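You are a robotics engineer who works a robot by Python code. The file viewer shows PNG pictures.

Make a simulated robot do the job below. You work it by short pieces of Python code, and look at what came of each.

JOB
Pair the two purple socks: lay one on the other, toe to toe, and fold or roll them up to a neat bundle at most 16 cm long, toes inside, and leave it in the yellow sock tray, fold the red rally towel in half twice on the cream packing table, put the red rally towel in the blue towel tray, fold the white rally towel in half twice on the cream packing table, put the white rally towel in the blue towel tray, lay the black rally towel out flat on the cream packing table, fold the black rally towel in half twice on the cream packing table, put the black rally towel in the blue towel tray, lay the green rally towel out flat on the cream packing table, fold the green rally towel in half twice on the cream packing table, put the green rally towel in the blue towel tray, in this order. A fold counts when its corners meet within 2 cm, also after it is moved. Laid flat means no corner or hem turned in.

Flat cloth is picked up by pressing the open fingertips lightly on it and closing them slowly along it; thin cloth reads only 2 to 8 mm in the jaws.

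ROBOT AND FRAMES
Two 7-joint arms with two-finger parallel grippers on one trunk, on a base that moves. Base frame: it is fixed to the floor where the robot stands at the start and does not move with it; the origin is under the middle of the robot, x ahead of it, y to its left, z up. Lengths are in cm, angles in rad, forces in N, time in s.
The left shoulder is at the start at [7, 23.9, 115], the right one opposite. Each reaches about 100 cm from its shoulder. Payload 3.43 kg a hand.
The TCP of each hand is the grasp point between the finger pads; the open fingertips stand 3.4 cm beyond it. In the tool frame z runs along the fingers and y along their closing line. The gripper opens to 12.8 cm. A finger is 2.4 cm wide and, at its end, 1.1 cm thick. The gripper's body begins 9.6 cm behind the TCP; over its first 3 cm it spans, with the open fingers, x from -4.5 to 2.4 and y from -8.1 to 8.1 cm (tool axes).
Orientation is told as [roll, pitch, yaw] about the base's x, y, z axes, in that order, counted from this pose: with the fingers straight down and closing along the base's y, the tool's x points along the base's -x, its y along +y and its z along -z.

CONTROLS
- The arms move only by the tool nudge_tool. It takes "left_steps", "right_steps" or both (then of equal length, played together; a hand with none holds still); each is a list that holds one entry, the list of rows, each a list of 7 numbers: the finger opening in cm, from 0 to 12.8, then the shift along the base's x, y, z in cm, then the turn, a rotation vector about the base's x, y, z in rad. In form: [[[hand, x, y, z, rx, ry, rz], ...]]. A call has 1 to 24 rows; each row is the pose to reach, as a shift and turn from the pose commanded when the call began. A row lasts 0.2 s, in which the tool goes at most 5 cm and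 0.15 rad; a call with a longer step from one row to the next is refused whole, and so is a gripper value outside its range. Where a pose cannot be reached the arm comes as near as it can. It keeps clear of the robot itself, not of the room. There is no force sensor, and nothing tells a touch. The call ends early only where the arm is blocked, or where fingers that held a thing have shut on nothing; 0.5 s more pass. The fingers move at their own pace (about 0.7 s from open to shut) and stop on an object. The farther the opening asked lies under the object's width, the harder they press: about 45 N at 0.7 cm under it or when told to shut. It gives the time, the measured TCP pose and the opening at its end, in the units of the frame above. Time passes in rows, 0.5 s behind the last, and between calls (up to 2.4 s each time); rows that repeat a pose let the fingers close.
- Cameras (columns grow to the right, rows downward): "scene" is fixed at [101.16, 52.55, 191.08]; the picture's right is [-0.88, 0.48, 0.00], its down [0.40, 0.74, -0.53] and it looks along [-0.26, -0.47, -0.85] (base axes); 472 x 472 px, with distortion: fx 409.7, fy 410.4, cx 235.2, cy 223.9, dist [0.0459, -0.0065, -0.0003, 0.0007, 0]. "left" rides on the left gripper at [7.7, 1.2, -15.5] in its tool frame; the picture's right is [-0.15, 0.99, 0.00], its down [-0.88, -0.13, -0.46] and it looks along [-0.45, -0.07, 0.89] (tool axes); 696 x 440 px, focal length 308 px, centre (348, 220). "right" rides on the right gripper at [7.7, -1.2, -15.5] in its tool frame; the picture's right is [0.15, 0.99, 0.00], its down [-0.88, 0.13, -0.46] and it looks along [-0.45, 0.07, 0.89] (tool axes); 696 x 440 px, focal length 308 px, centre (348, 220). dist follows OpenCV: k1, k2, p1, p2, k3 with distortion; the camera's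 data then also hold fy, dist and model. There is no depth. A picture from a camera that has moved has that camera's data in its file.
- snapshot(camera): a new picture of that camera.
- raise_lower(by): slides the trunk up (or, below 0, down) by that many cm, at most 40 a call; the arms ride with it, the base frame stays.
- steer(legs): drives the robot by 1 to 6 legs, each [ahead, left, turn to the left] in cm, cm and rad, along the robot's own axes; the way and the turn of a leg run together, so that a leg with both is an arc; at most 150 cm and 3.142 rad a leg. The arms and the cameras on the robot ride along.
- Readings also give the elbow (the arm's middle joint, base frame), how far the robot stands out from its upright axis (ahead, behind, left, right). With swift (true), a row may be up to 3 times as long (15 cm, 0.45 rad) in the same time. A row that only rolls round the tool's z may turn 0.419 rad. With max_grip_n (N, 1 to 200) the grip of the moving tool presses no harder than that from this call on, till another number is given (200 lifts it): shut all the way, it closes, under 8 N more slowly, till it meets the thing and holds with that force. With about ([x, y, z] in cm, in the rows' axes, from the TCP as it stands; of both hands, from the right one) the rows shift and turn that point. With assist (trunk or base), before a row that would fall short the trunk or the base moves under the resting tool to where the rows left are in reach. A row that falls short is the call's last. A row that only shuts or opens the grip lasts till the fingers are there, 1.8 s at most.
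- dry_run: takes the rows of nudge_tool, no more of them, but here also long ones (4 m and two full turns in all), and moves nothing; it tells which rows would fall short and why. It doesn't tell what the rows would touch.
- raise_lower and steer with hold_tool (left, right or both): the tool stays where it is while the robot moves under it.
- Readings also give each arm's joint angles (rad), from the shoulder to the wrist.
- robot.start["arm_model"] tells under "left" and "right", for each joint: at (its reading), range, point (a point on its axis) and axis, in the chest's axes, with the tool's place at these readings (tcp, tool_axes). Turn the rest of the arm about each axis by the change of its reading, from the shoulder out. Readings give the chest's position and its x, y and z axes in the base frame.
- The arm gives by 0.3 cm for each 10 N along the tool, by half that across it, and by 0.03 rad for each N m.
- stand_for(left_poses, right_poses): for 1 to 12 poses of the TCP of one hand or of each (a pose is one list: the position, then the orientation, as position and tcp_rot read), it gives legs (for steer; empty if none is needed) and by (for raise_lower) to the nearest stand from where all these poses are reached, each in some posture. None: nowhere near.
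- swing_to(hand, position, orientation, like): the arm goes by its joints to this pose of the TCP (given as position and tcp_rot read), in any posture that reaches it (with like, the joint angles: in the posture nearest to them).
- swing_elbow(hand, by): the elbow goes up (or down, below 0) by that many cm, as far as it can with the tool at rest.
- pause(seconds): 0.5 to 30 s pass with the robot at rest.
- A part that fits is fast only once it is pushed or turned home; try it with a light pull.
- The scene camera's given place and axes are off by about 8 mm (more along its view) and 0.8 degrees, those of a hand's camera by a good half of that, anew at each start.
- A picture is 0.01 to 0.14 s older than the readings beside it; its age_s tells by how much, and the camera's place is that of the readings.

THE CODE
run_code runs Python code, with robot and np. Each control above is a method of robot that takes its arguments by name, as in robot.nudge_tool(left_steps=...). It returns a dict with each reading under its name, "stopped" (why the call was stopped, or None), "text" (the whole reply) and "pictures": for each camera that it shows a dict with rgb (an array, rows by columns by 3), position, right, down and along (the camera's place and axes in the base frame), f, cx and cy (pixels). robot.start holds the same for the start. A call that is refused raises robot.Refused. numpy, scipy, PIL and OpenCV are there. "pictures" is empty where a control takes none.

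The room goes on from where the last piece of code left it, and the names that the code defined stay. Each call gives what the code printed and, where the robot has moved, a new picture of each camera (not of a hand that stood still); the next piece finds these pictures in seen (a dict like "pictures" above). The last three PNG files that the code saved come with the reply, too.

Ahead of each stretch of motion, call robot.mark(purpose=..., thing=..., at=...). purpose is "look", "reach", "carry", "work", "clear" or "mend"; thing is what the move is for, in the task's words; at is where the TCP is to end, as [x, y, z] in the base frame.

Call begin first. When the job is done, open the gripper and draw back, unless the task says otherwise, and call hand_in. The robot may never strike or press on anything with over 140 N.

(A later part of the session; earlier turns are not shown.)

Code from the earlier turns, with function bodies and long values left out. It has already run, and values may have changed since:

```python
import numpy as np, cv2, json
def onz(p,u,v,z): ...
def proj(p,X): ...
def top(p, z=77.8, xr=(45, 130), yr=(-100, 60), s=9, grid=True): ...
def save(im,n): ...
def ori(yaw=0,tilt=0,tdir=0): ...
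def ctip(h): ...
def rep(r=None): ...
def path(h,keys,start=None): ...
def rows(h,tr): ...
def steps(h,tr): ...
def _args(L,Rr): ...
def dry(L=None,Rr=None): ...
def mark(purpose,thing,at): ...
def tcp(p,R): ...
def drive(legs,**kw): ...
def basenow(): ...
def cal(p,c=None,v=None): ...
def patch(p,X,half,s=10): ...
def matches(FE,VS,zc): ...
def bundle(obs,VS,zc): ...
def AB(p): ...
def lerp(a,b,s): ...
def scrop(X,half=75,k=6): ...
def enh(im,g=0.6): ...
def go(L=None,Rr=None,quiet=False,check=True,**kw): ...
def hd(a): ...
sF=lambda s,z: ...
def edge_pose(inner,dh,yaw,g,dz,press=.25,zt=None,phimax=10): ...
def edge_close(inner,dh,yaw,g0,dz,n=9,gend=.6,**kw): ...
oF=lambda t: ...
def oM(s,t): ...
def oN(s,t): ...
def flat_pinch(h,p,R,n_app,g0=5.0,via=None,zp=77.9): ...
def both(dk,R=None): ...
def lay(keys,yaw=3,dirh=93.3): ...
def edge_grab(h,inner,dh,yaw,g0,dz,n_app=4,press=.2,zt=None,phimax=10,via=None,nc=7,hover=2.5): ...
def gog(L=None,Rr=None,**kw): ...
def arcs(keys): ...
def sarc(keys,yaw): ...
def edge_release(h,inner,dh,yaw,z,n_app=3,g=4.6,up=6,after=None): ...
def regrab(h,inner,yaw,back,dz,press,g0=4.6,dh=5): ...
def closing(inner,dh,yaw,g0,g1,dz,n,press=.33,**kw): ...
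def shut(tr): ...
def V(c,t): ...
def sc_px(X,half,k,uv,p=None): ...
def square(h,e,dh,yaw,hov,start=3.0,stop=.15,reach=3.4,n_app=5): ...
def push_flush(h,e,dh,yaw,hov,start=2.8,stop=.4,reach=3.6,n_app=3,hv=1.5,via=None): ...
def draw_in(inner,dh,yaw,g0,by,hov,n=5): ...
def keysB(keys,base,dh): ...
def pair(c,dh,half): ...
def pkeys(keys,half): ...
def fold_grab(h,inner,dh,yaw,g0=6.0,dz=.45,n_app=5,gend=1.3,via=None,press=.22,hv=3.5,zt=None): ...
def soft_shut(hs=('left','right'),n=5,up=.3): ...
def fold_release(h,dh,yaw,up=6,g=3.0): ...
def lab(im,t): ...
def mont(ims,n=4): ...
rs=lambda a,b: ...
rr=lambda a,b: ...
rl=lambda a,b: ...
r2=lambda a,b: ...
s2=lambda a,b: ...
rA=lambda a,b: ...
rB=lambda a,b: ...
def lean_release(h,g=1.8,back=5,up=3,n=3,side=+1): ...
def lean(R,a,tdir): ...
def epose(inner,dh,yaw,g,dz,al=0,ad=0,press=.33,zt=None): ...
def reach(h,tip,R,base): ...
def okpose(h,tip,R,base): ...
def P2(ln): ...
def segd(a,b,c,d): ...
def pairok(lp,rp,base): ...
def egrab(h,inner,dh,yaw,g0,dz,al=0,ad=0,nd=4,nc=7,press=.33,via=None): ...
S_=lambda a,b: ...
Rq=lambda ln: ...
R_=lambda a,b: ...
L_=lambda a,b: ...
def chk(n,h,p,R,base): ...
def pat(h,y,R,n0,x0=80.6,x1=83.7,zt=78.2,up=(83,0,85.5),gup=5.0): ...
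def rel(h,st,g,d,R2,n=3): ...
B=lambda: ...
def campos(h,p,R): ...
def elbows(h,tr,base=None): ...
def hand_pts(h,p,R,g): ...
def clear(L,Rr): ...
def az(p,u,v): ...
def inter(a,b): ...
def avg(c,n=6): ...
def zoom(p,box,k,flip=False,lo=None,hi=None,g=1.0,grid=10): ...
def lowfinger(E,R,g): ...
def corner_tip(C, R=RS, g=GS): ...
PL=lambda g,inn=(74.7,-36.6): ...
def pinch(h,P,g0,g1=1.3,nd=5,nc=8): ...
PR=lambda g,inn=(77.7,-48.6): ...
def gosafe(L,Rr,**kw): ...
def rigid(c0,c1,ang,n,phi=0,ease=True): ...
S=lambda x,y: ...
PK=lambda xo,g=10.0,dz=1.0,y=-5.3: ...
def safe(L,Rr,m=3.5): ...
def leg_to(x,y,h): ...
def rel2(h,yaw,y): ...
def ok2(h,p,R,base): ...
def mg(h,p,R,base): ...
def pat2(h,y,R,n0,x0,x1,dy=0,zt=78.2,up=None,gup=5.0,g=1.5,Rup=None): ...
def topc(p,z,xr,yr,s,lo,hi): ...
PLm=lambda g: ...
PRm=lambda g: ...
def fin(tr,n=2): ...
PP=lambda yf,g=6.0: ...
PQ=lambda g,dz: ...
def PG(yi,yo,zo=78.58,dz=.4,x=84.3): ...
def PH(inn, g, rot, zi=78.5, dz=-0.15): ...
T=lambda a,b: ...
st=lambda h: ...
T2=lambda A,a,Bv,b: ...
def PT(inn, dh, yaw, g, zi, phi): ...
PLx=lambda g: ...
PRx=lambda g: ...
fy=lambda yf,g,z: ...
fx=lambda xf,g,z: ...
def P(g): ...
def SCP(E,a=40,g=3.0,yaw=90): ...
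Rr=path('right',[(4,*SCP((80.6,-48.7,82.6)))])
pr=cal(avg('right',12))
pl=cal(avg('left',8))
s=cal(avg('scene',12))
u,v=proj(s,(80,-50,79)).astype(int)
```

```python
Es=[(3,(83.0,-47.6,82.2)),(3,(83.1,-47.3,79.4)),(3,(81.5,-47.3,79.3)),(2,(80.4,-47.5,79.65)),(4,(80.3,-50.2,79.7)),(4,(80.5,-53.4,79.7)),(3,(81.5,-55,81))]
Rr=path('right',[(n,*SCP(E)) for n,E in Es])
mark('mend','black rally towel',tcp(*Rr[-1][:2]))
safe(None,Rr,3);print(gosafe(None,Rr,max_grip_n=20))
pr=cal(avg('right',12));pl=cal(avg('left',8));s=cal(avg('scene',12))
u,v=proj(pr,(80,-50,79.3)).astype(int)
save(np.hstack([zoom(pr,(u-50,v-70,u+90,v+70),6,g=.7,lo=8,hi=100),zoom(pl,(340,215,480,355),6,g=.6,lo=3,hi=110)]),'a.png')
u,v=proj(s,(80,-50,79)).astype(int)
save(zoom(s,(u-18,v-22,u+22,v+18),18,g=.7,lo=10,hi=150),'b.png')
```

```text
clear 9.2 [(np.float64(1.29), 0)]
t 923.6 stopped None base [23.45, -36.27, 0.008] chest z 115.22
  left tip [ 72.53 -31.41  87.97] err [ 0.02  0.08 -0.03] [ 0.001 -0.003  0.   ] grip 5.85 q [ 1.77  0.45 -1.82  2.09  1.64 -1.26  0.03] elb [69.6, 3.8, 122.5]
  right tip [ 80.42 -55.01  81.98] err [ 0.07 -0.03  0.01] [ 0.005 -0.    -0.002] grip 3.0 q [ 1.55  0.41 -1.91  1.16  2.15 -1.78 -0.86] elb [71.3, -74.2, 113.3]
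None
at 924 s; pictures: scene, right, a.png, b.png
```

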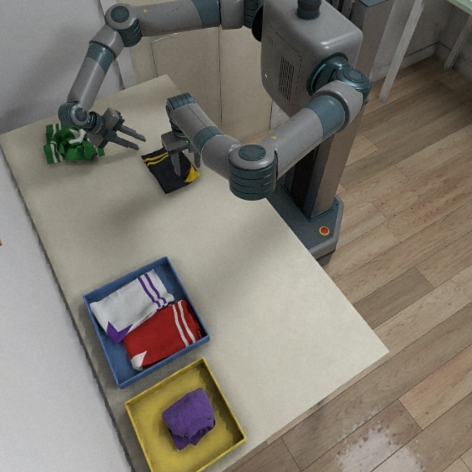

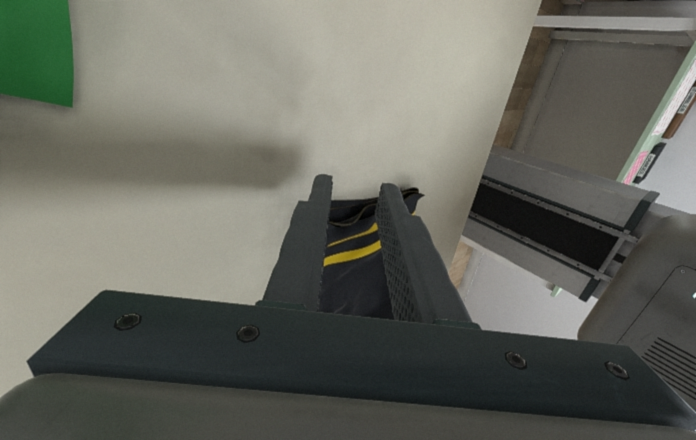

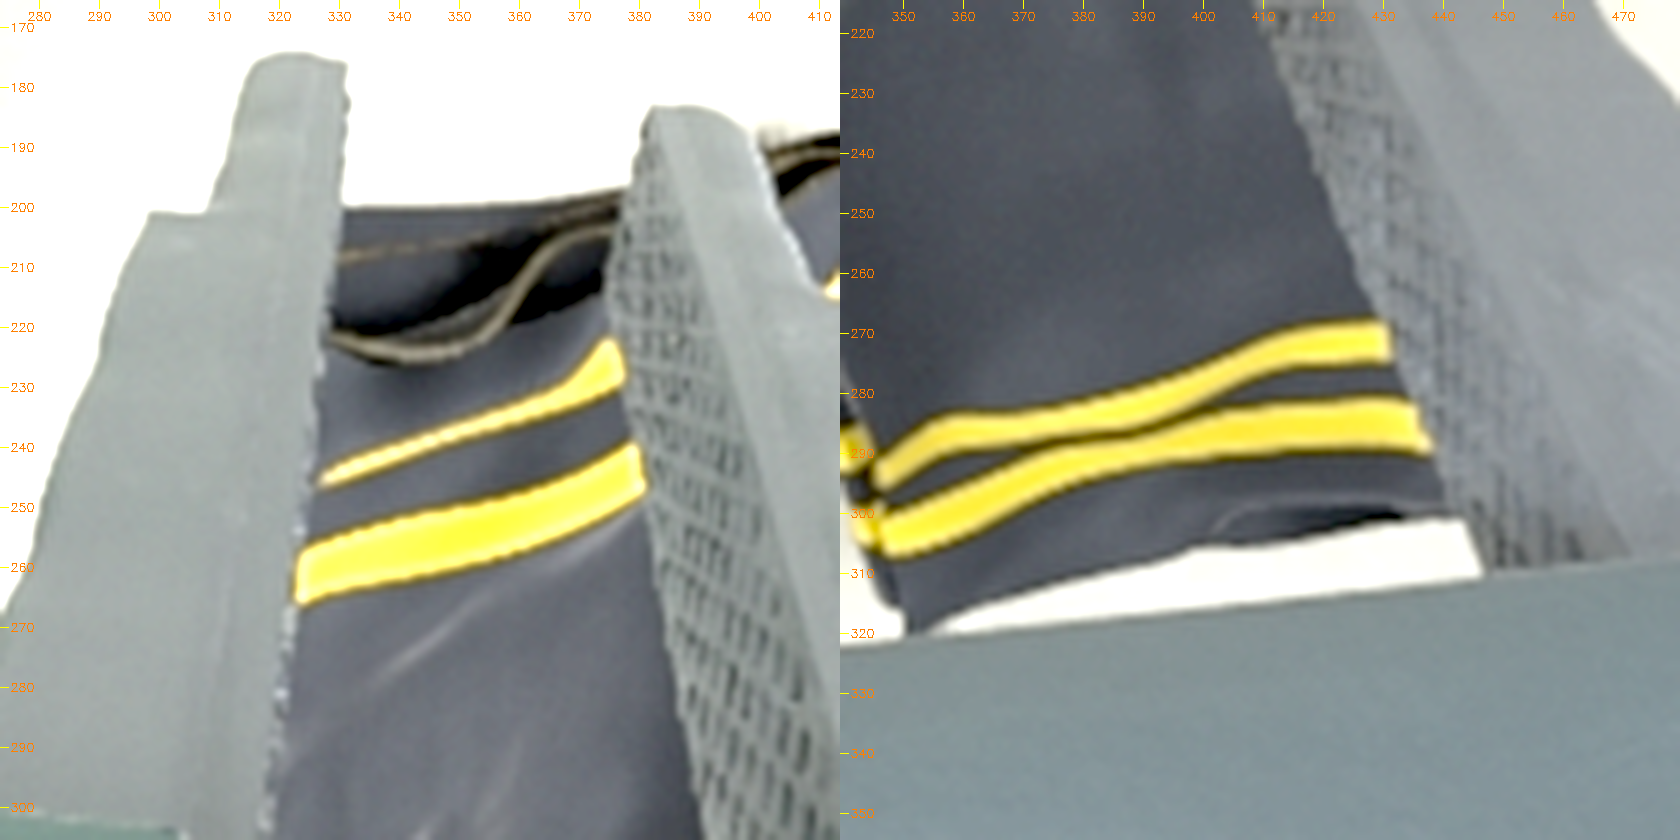

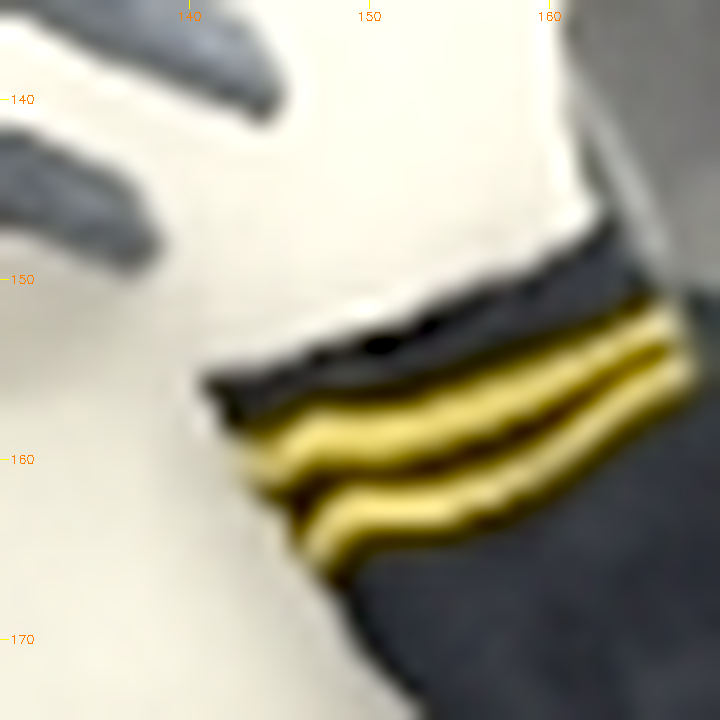

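```python
mark('reach','black rally towel',(78.5,-47,89.4))
Rr=path('right',[(3,(80.2,-53.5,85),ori(90,30,180),3.0),(5,(78,-47,86),ori(90,10,180),3.0)])
safe(None,Rr,3);print(gosafe(None,Rr,max_grip_n=20))
pr=cal(avg('right',12));pl=cal(avg('left',8));s=cal(avg('scene',12))
u,v=proj(pr,(80,-50,79.3)).astype(int)
save(np.hstack([zoom(pr,(u-45,v-50,u+75,v+60),8,g=.7,lo=8,hi=100)]),'a.png')
save(topc(pr,78.9,(66,86),(-56,-40),40,10,110),'b.png')
```

```text
clear 7.7 [(np.float64(1.93), 0.07)]
t 925.7 stopped None base [23.45, -36.27, 0.008] chest z 115.16
  left tip [ 72.53 -31.39  87.93] err [ 0.02  0.1  -0.07] [ 0.001 -0.003  0.   ] grip 5.85 q [ 1.77  0.45 -1.82  2.09  1.64 -1.26  0.03] elb [69.6, 3.8, 122.4]
  right tip [ 78.   -46.96  86.02] err [0.01 0.03 0.02] [0.002 0.001 0.002] grip 3.0 q [ 1.76  0.48 -1.9   1.8   1.85 -1.35 -0.34] elb [69.7, -77.2, 121.5]
None
at 926 s; pictures: scene, right, a.png, b.png
```

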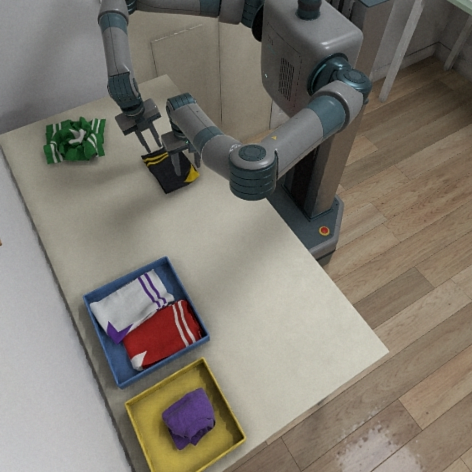

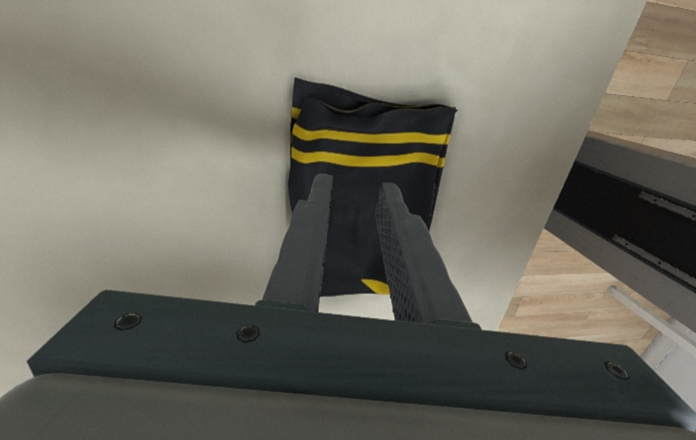

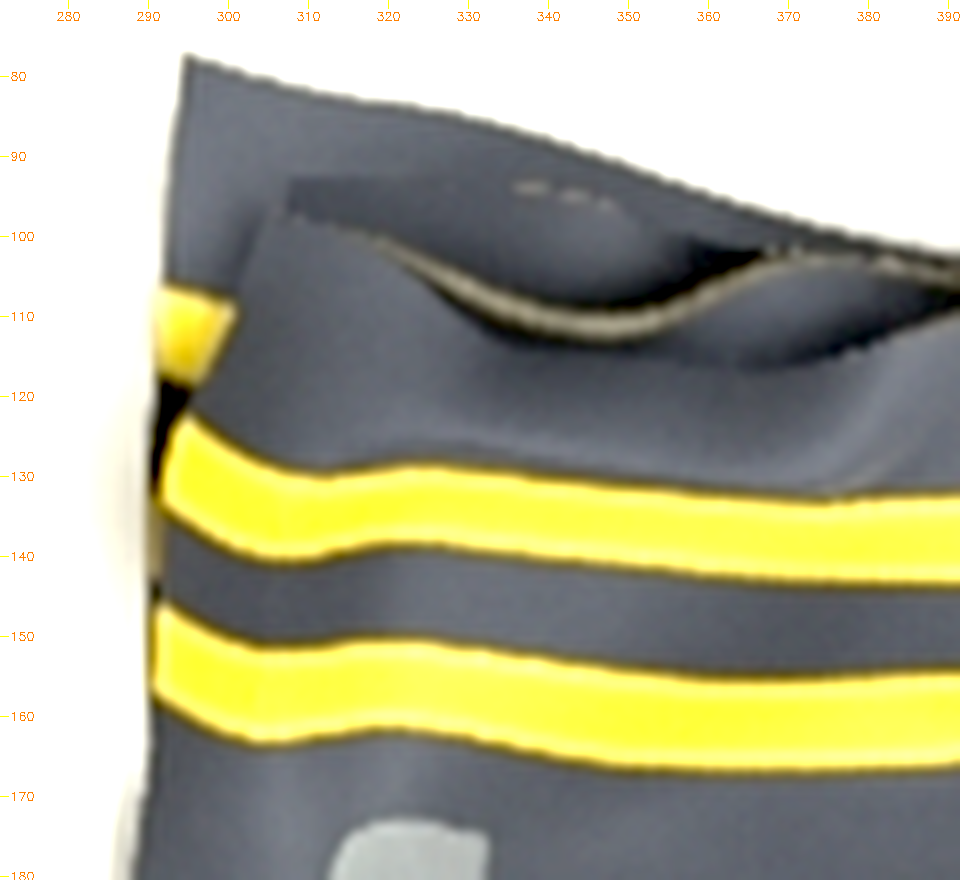

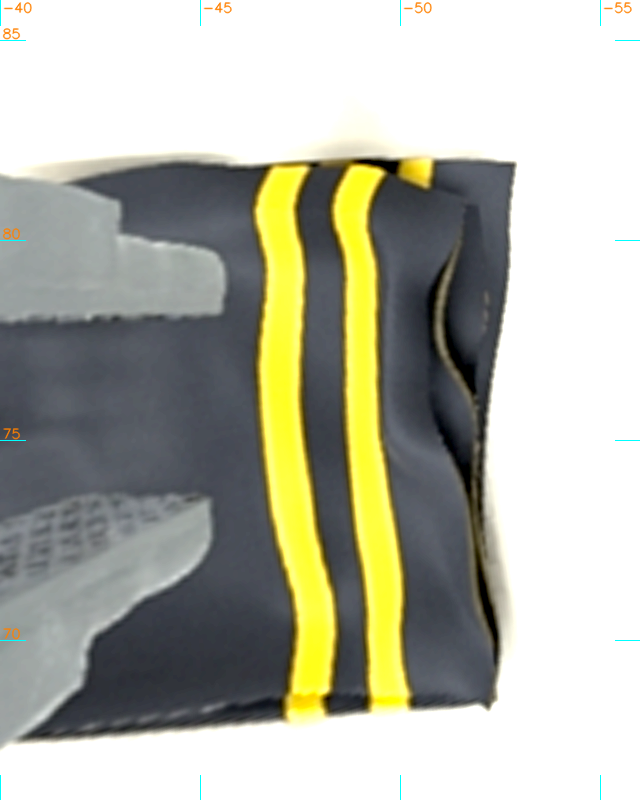

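```python
mark('work','black rally towel',(80.2,-51,82.1))
R0=ori(90)
Rr=path('right',[(4,(79.7,-47.0,82.0),R0,0.5),(3,(79.8,-47.4,79.45),None,None),(5,(80.3,-50.7,79.2),None,None),(2,(80.3,-50.8,78.72),None,None),(1,None,None,None),(3,(79.8,-50,82.5),None,1.5),(4,(72.5,-47.5,86),lean(R0,5,90),5.8)])
safe(None,Rr,3);print(gosafe(None,Rr,max_grip_n=20))
pr=cal(avg('right',12));pl=cal(avg('left',8));s=cal(avg('scene',12))
u,v=proj(pr,(80,-50,79.3)).astype(int)
save(np.hstack([zoom(pr,(u-45,v-50,u+75,v+60),8,g=.7,lo=8,hi=100)]),'a.png')
save(np.hstack([topc(pl,78.9,(64,86),(-56,-28),28,5,90),topc(pr,78.9,(64,86),(-56,-28),28,10,110)]),'b.png')
```

```text
clear 7.7 [(np.float64(2.83), 0.044)]
t 930.5 stopped None base [23.45, -36.27, 0.008] chest z 115.06
  left tip [ 72.52 -31.41  87.99] err [ 0.01  0.08 -0.01] [ 0.001 -0.003  0.   ] grip 5.85 q [ 1.78  0.45 -1.82  2.09  1.65 -1.26  0.03] elb [69.5, 3.8, 122.4]
  right tip [ 72.51 -47.52  86.06] err [ 0.01 -0.02  0.06] [-0. -0.  0.] grip 5.82 q [ 1.79  0.61 -1.91  2.16  1.61 -1.21 -0.05] elb [67.1, -82.1, 122.1]
None
at 931 s; pictures: scene, right, a.png, b.png
```

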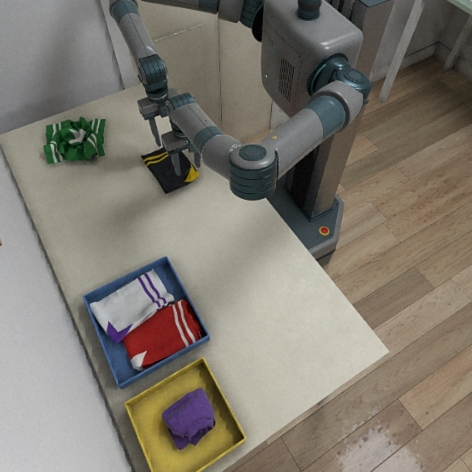

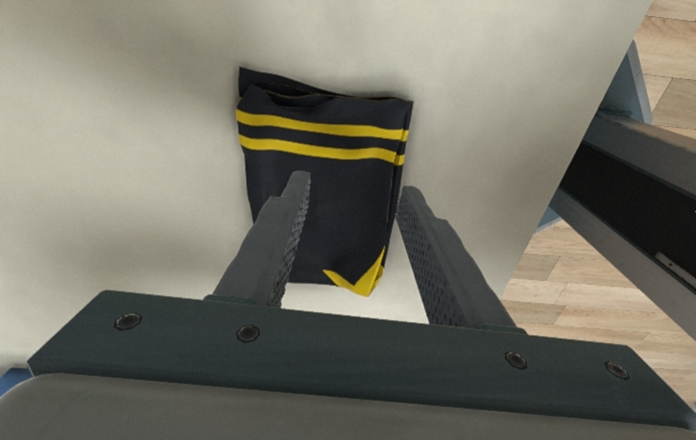

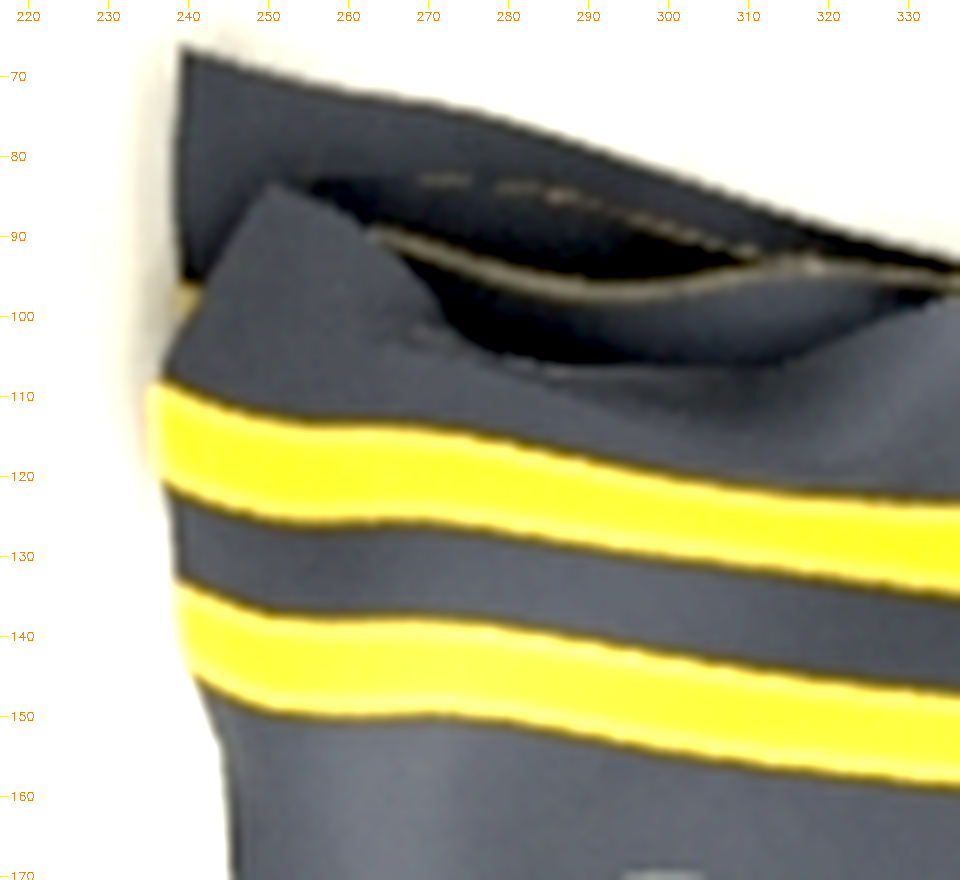

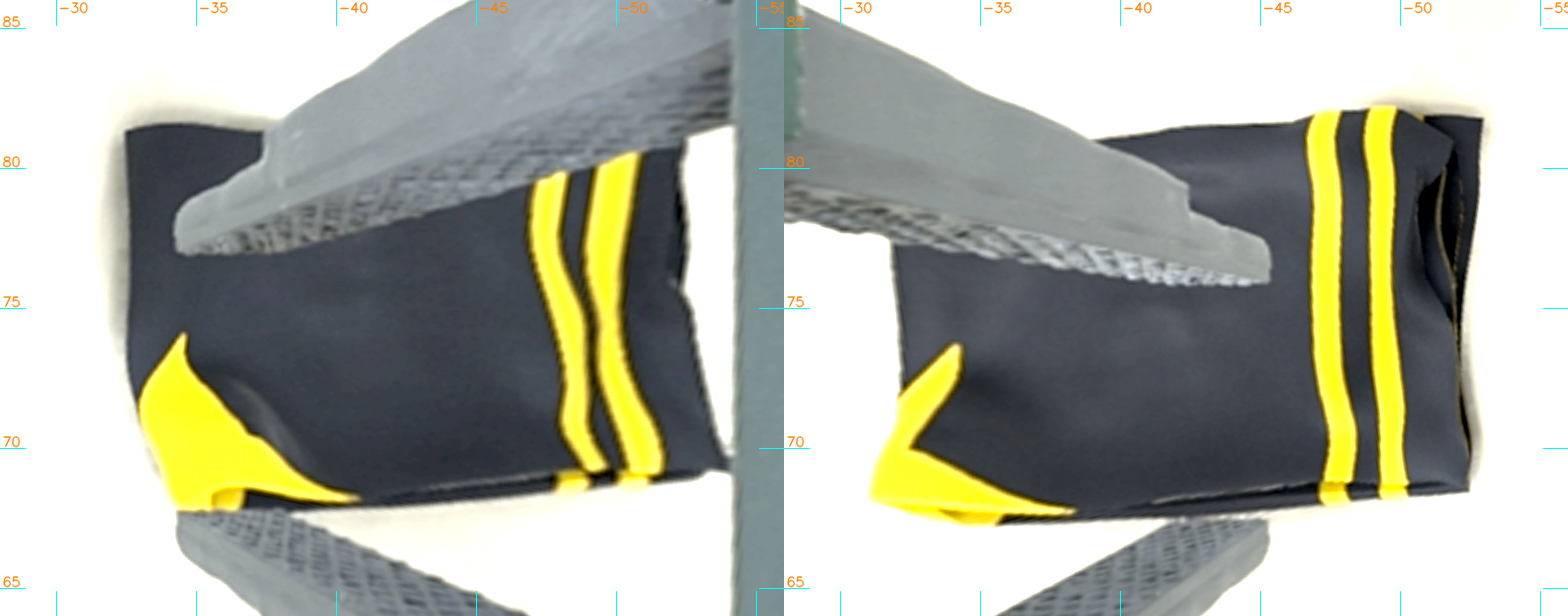

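```python
mark('reach','black rally towel',(72.2,-48.7,81.6))
AT=5
PL=lambda g,inn=(71.9,-36.3):epose(inn,0,-90,g,.24,AT,-90,press=.38)
PR=lambda g,inn=(72.3,-48.5):epose(inn,0,90,g,.24,AT,90,press=.38)
def pin(h,P,g0=5.8,g1=1.1,n0=5):
    p0,R0,_=P(g0)
    return path(h,[(n0,p0+[0,0,4.5],R0,g0),(5,p0,R0,g0)])+[P(g) for g in np.linspace(g0,g1,10)[1:]]
L=pin('left',PL);Rr=pin('right',PR)
safe(L,Rr,3);print(gosafe(L,Rr,max_grip_n=35))
pr=cal(avg('right',4));pl=cal(avg('left',4))
save(np.hstack([zoom(pl,(280,90,450,260),5,g=.6,lo=3,hi=110),zoom(pr,(260,90,430,260),5,g=.6,lo=5,hi=120)]),'a.png')
```

```text
clear 5.3 [(np.float64(2.16), 0.021), (np.float64(1.19), 0.021)]
t 934.8 stopped None base [23.45, -36.27, 0.008] chest z 115.3
  left tip [ 71.21 -36.36  78.3 ] err [-0.14 -0.06  0.43] [ 0.001  0.001 -0.003] grip 1.2 q [ 1.63  0.3  -1.95  2.09  1.3  -1.18  0.28] elb [72.2, -2.5, 116.7]
  right tip [ 71.62 -48.48  78.32] err [-0.12  0.01  0.45] [0.002 0.004 0.004] grip 1.14 q [ 1.66  0.62 -2.01  2.23  1.26 -1.14  0.12] elb [67.5, -82.4, 117.4]
None
at 935 s; pictures: scene, right, left, a.png
```

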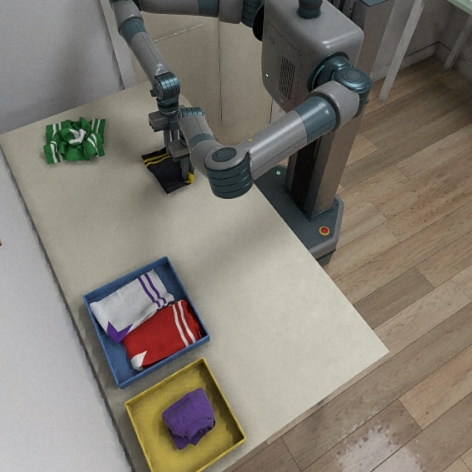

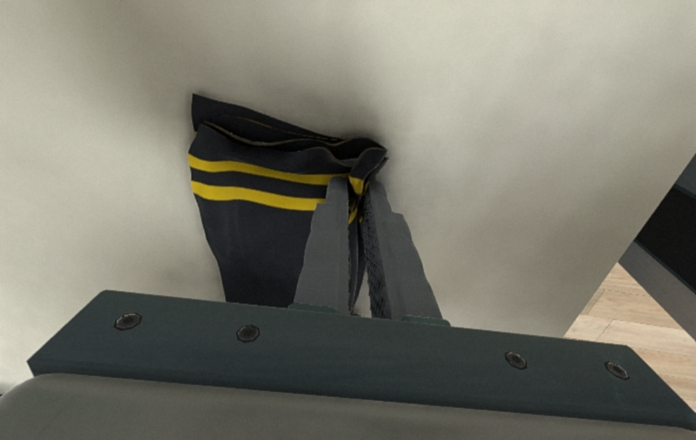

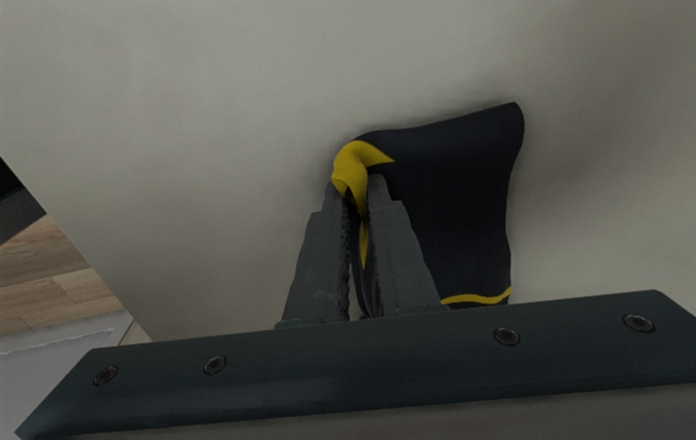

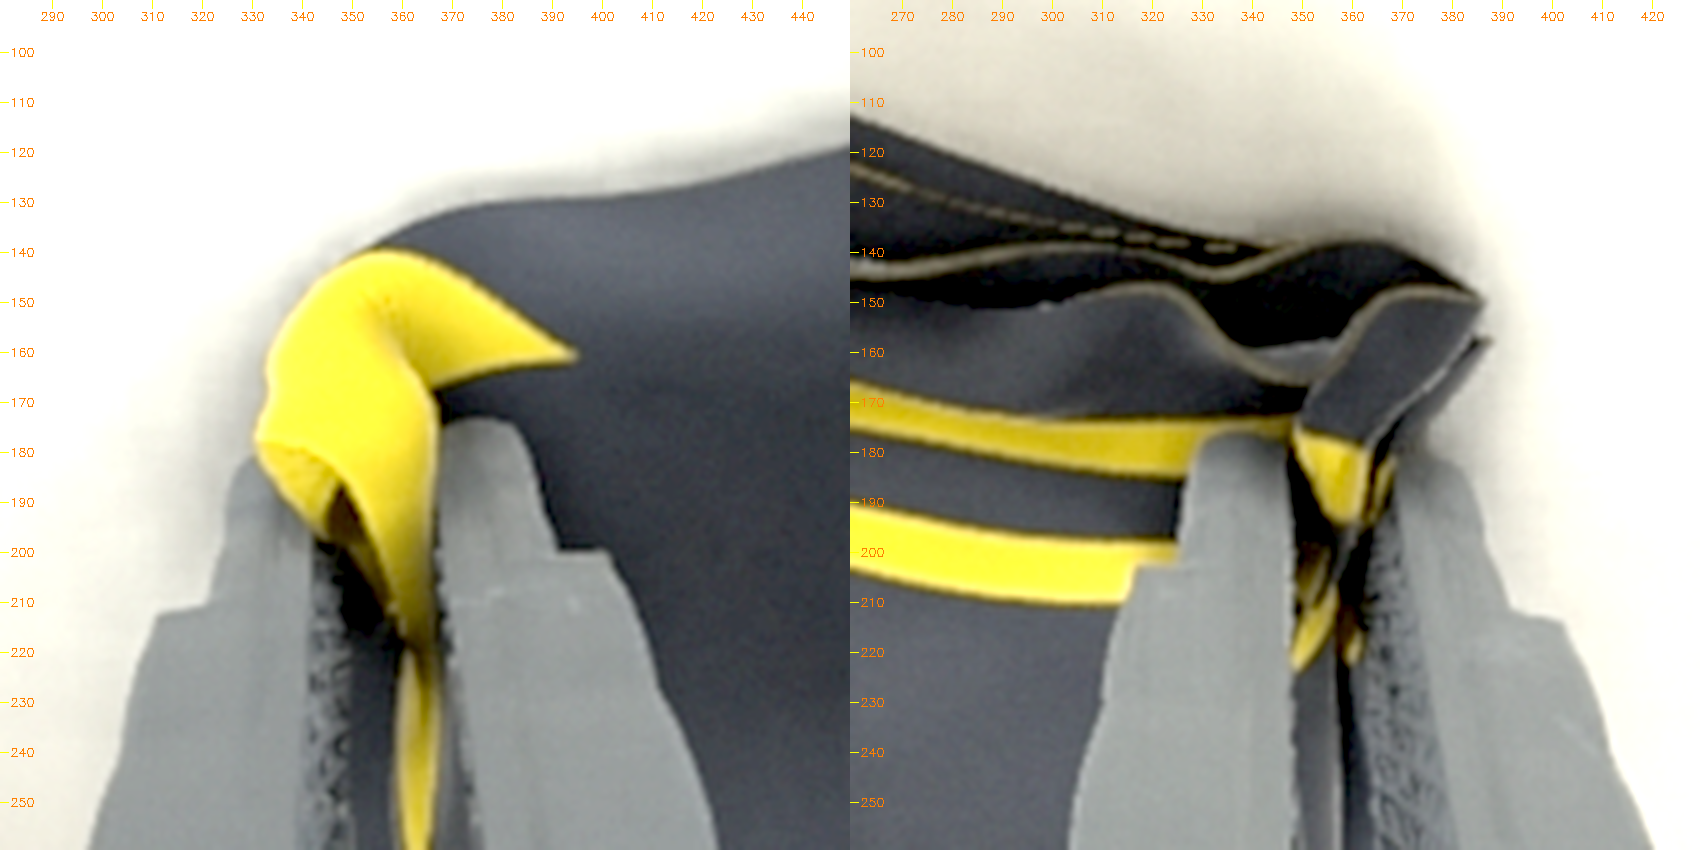

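```python
mark('carry','black rally towel',(79,-48,97.5))
def shut(P):
    p,R,_=P(1.0);return [(p,R,0.6),(p,R,0.0),(p+[0,0,.1],R,0.0),(p+[0,0,.45],R,0.0)]
L=shut(PL);Rr=shut(PR)
e=gosafe(L,Rr,max_grip_n=35);print(e)
if e is None:
    L=path('left',[(4,(72.6,-36.3,82.5),lean(ori(-90),AT,-90),0.0),(4,(76,-36.1,88.6),None,0.0),(4,(79,-35.8,95.2),None,0.0),(1,None,None,None)])
    Rr=path('right',[(4,(73.0,-48.5,82.4),lean(ori(90),AT,90),0.0),(4,(76.3,-48.3,88.0),None,0.0),(4,(79,-48.0,94.2),None,0.0),(1,None,None,None)])
    print(gosafe(L,Rr,max_grip_n=35))
pr=cal(avg('right',4));pl=cal(avg('left',4));s=cal(avg('scene',4))
save(np.hstack([zoom(pl,(280,80,450,250),5,g=.6,lo=3,hi=110),zoom(pr,(260,80,430,250),5,g=.6,lo=5,hi=120)]),'a.png')
save(enh(scrop((80,-42,88),30,14),.6),'b.png')
```

```text
t 936.4 stopped None base [23.46, -36.27, 0.008] chest z 115.28
  left tip [ 71.37 -36.36  78.38] err [-0.01 -0.06  0.06] [0.    0.006 0.001] grip 0.39 q [ 1.63  0.3  -1.94  2.1   1.3  -1.18  0.29] elb [72.2, -2.4, 116.8]
  right tip [ 71.85 -48.46  78.56] err [0.06 0.02 0.23] [ 0.004  0.001 -0.002] grip 0.36 q [ 1.67  0.62 -2.01  2.24  1.25 -1.14  0.13] elb [67.5, -82.4, 117.5]
None
t 939.3 stopped None base [23.45, -36.27, 0.008] chest z 115.21
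  left tip [ 78.97 -35.83  95.2 ] err [-0.02 -0.03  0.  ] [-0.002  0.003  0.004] grip 0.39 q [ 1.84  0.34 -1.73  1.81  1.81 -1.36 -0.14] elb [70.4, -0.7, 125.7]
  right tip [ 79.02 -48.02  94.23] err [ 0.02 -0.04  0.02] [0.007 0.    0.   ] grip 0.33 q [ 1.9   0.6  -1.84  1.94  1.82 -1.31 -0.28] elb [66.3, -81.6, 126.5]
None
at 940 s; pictures: scene, right, left, a.png, b.png
```

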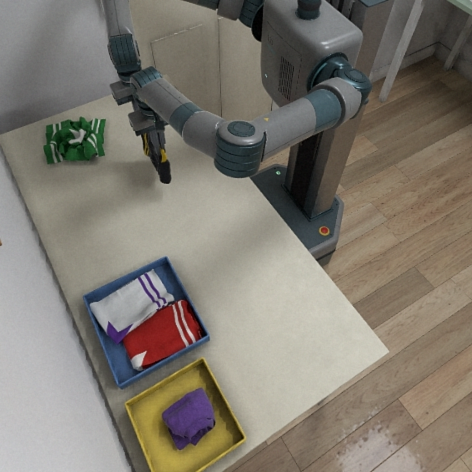

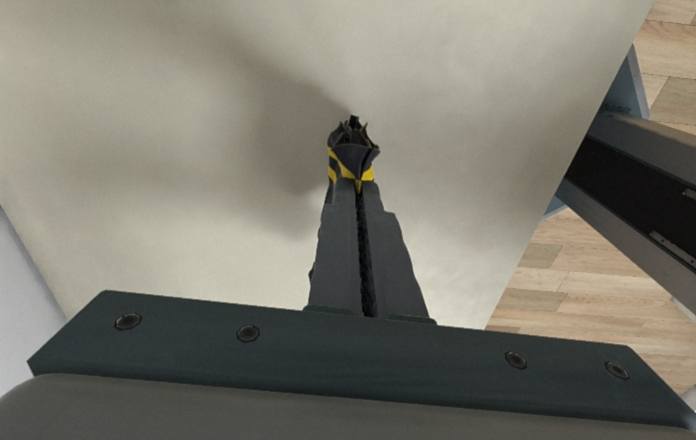

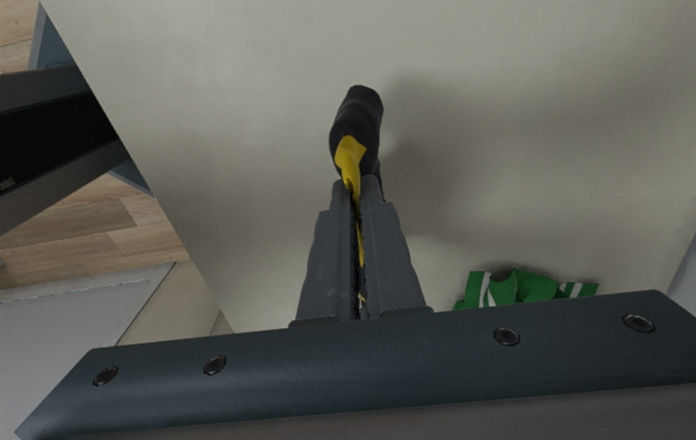

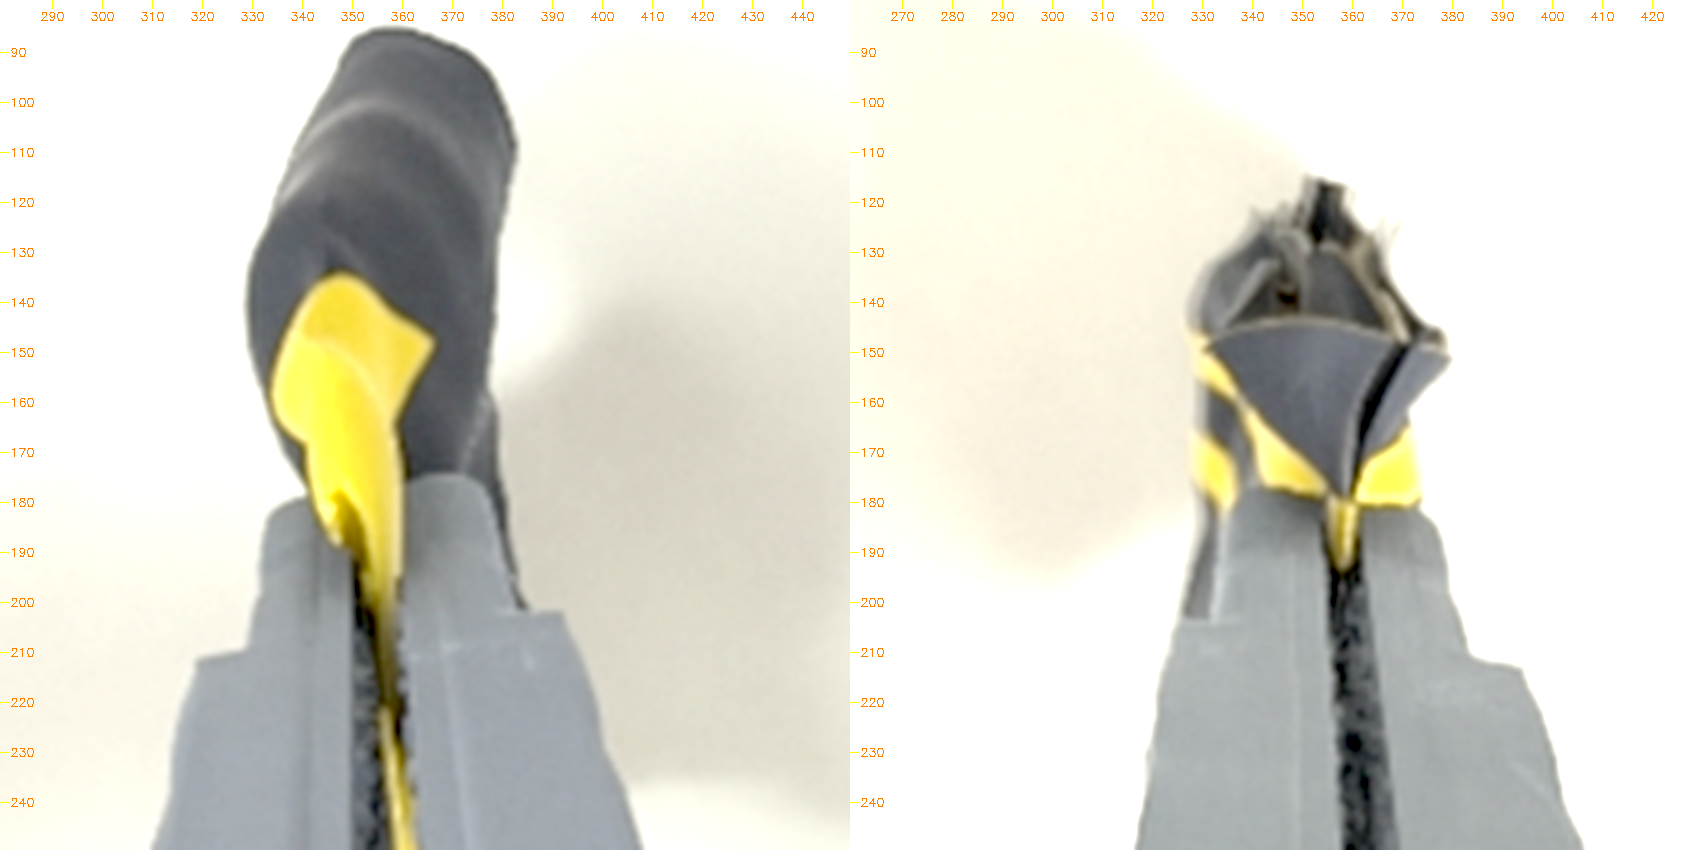

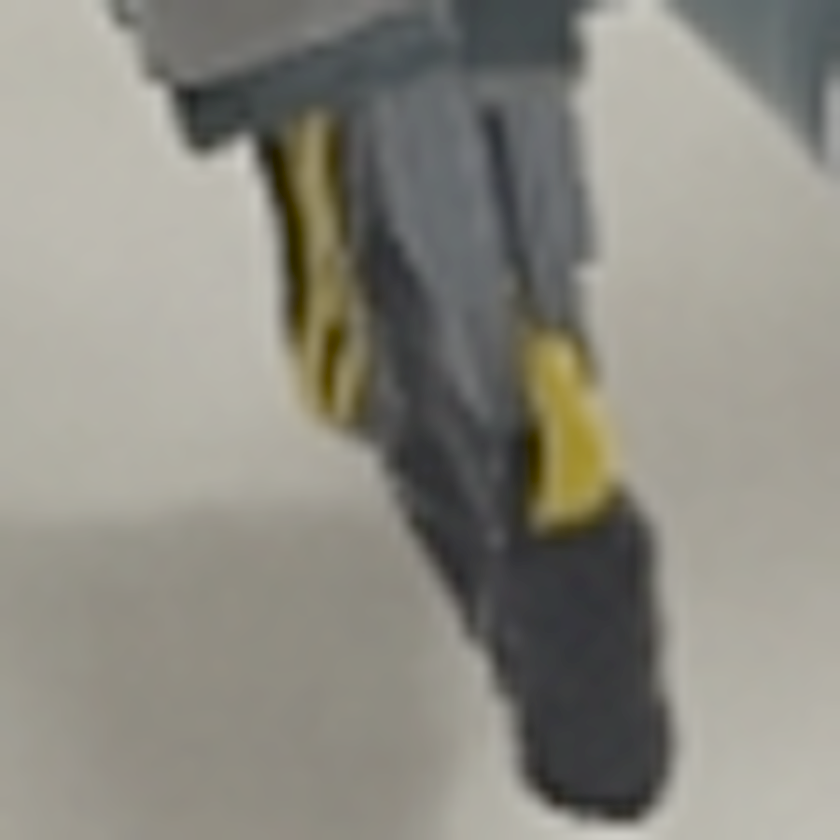

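```python
c0=(ctip('left')+ctip('right'))/2
L,Rr=rigid(c0,(104.2-10.55,-14-22.3,94.3),-88,16,7)
print(L[-1][0],Rr[-1][0]);safe(L,Rr,3)
mark('carry','black rally towel',(98,-14,97))
print(gosafe(L,Rr,max_grip_n=35,quiet=True))
drive([leg_to(34,-14,0.0)])
pr=cal(avg('right',4));pl=cal(avg('left',4));s=cal(avg('scene',4))
save(np.hstack([enh(top(pl,80.3,xr=(88,120),yr=(-14,20),s=22),.9),enh(top(pr,80.3,xr=(88,120),yr=(-14,20),s=22),1.1)]),'a.png')
save(enh(scrop((104,-4,84),50,9),.8),'b.png')
```

```text
[ 99.74628404 -36.08711307  94.8       ] [ 87.55371596 -36.51288693  93.8       ]
clear 5.5 [(np.float64(1.78), 0.125), (np.float64(1.3), 0.125)]
None
t 946.8 stopped None base [34.1, -14.41, 0.004] chest z 115.14
  left tip [110.52 -14.52  94.69] err [0. 0. 0.] [0. 0. 0.] grip 0.36 q [ 1.71  0.04 -1.66  0.87  1.7  -1.57 -2.28] elb [83.8, 8.1, 120.8]
  right tip [ 98.33 -14.94  93.78] err [0. 0. 0.] [0. 0. 0.] grip 0.33 q [ 1.95  0.24 -1.96  1.69  1.7  -1.21  1.36] elb [81.0, -45.6, 129.79]
at 948 s; pictures: scene, right, left, a.png, b.png
```

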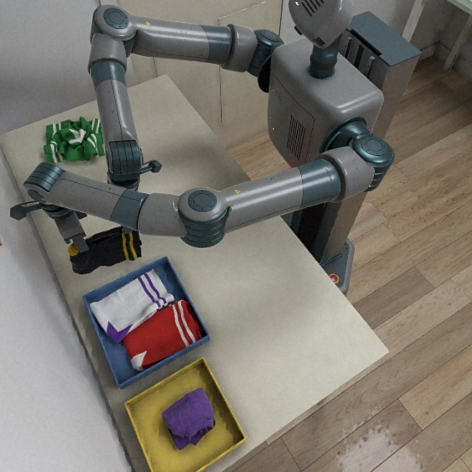

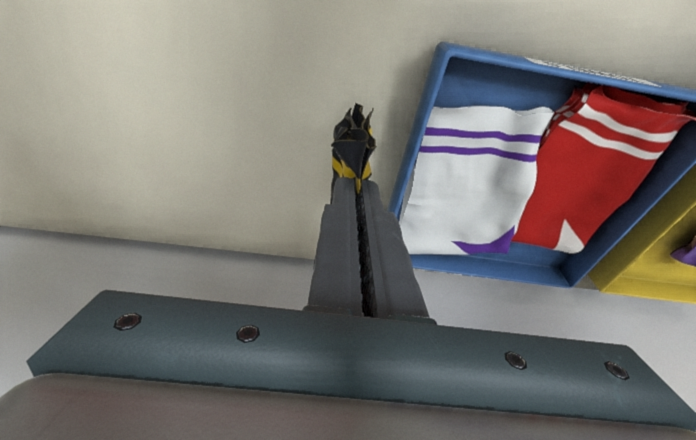

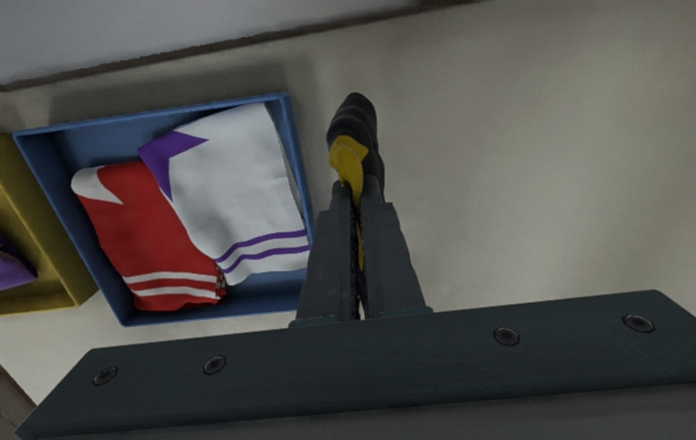

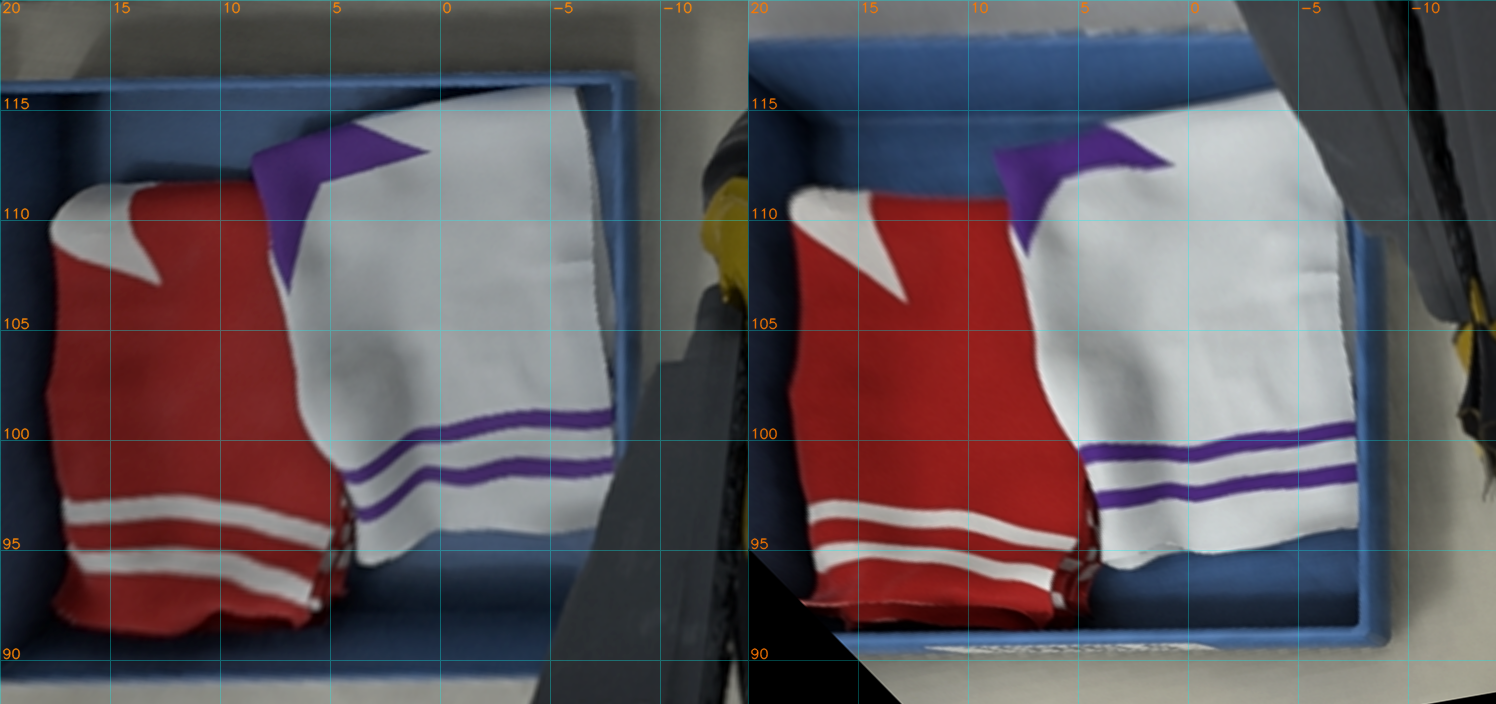

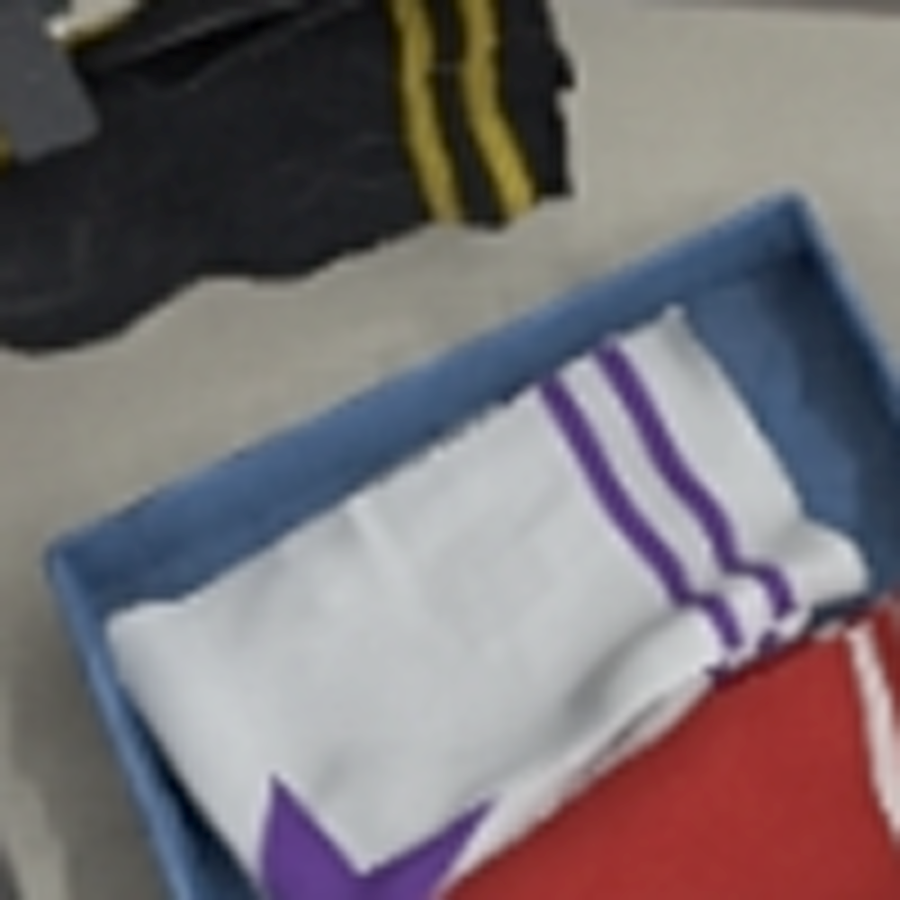

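```python
print('nose bottom',[onz(pl,356,93,z).round(1) for z in (84,85,86)])
print('hem bottom',[onz(pr,357,104,z).round(1) for z in (83,84,85)])
s=cal(avg('scene',10))
save(zoom(s,(60,215,160,285),12,g=.55),'a.png')
print('white near ridge',T((217,268),(548,125)),T((228,258),(535,158)))
print('white nose tube',T((139,150),(512,250)))
```

```text
nose bottom [array([116. , -15.5,  84. ]), array([116.1, -15.5,  85. ]), array([116.1, -15.4,  86. ])]
hem bottom [array([ 96.2, -15.1,  83. ]), array([ 95.9, -15.2,  84. ]), array([ 95.6, -15.2,  85. ])]
white near ridge (array([96.21,  5.29, 78.69]), 0.04) (array([98.77,  2.91, 81.53]), 0.89)
white nose tube (array([112.72,   9.12,  79.88]), 0.41)
at 948 s; pictures: a.png
```

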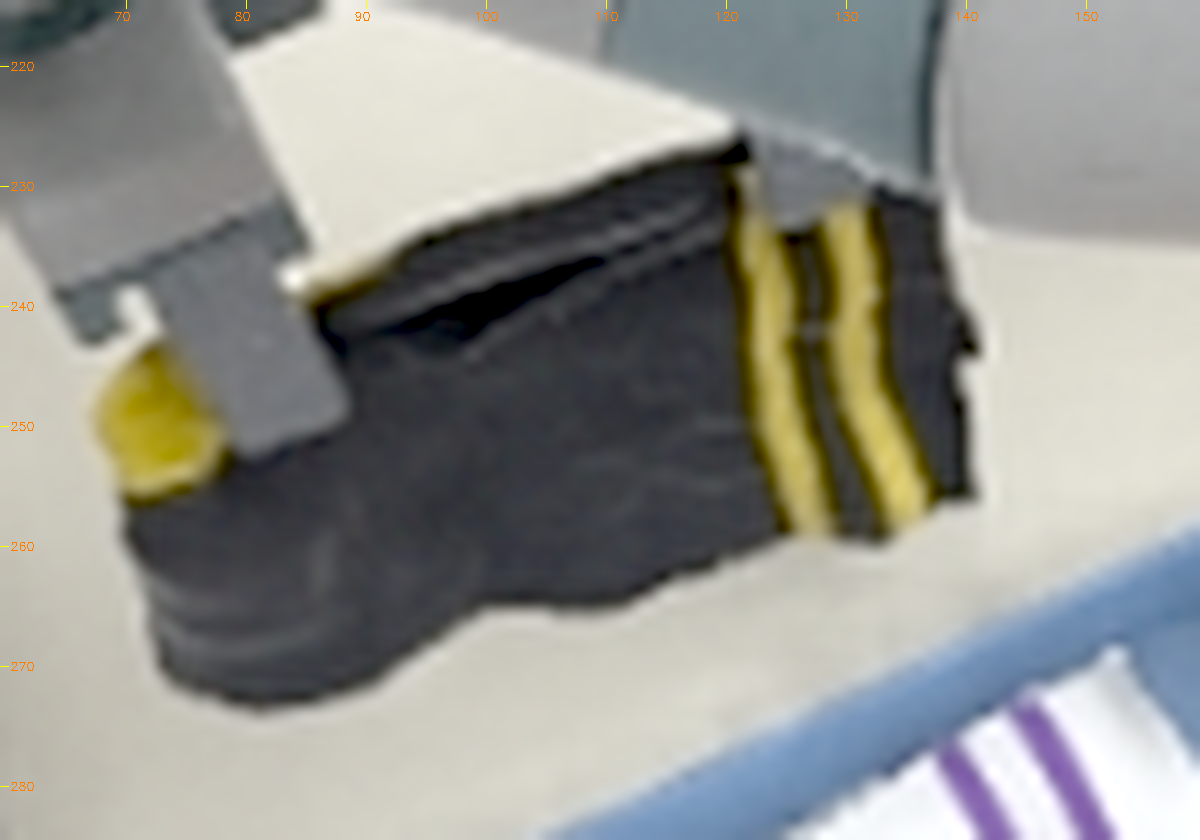

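```python
mark('carry','black rally towel',(96.2,2,86))
ks=[(4,-12,89.5,.4,1.0),(4,-6.5,88.3,.6,1.0),(3,-3.3,86.3,.8,.9),(3,-.7,84.3,.9,.6),(4,1.9,82.7,1.0,.2)]
L=path('left',[(n,(108.7,y+dy,z+dz),None,0.0) for n,y,z,dy,dz in ks])
Rr=path('right',[(n,(96.55,y,z),None,0.0) for n,y,z,dy,dz in ks])
safe(L,Rr,3);print(gosafe(L,Rr,max_grip_n=35))
pr=cal(avg('right',6));pl=cal(avg('left',6));s=cal(avg('scene',4))
save(zoom(pr,(170,70,420,250),5,g=.55),'a.png')
save(np.hstack([enh(top(pl,80.8,xr=(88,120),yr=(-12,14),s=26),.6),enh(top(pr,80.8,xr=(88,120),yr=(-12,14),s=26),.6)]),'b.png')
```

```text
clear 5.6 [(np.float64(1.6), 0.0), (np.float64(1.63), 0)]
t 953.2 stopped None base [34.09, -14.4, 0.004] chest z 115.13
  left tip [108.57   2.88  82.91] err [-0.14 -0.02  0.01] [-0.002 -0.004 -0.   ] grip 0.36 q [ 1.58  0.43 -1.73  1.24  1.6  -1.4  -2.3 ] elb [81.5, 24.5, 115.0]
  right tip [96.52  1.98 82.7 ] err [-0.03  0.08 -0.  ] [0. 0. 0.] grip 0.33 q [ 1.75 -0.15 -1.99  1.37  1.62 -1.16  1.49] elb [82.7, -29.0, 121.3]
None
at 953 s; pictures: scene, right, left, a.png, b.png
```

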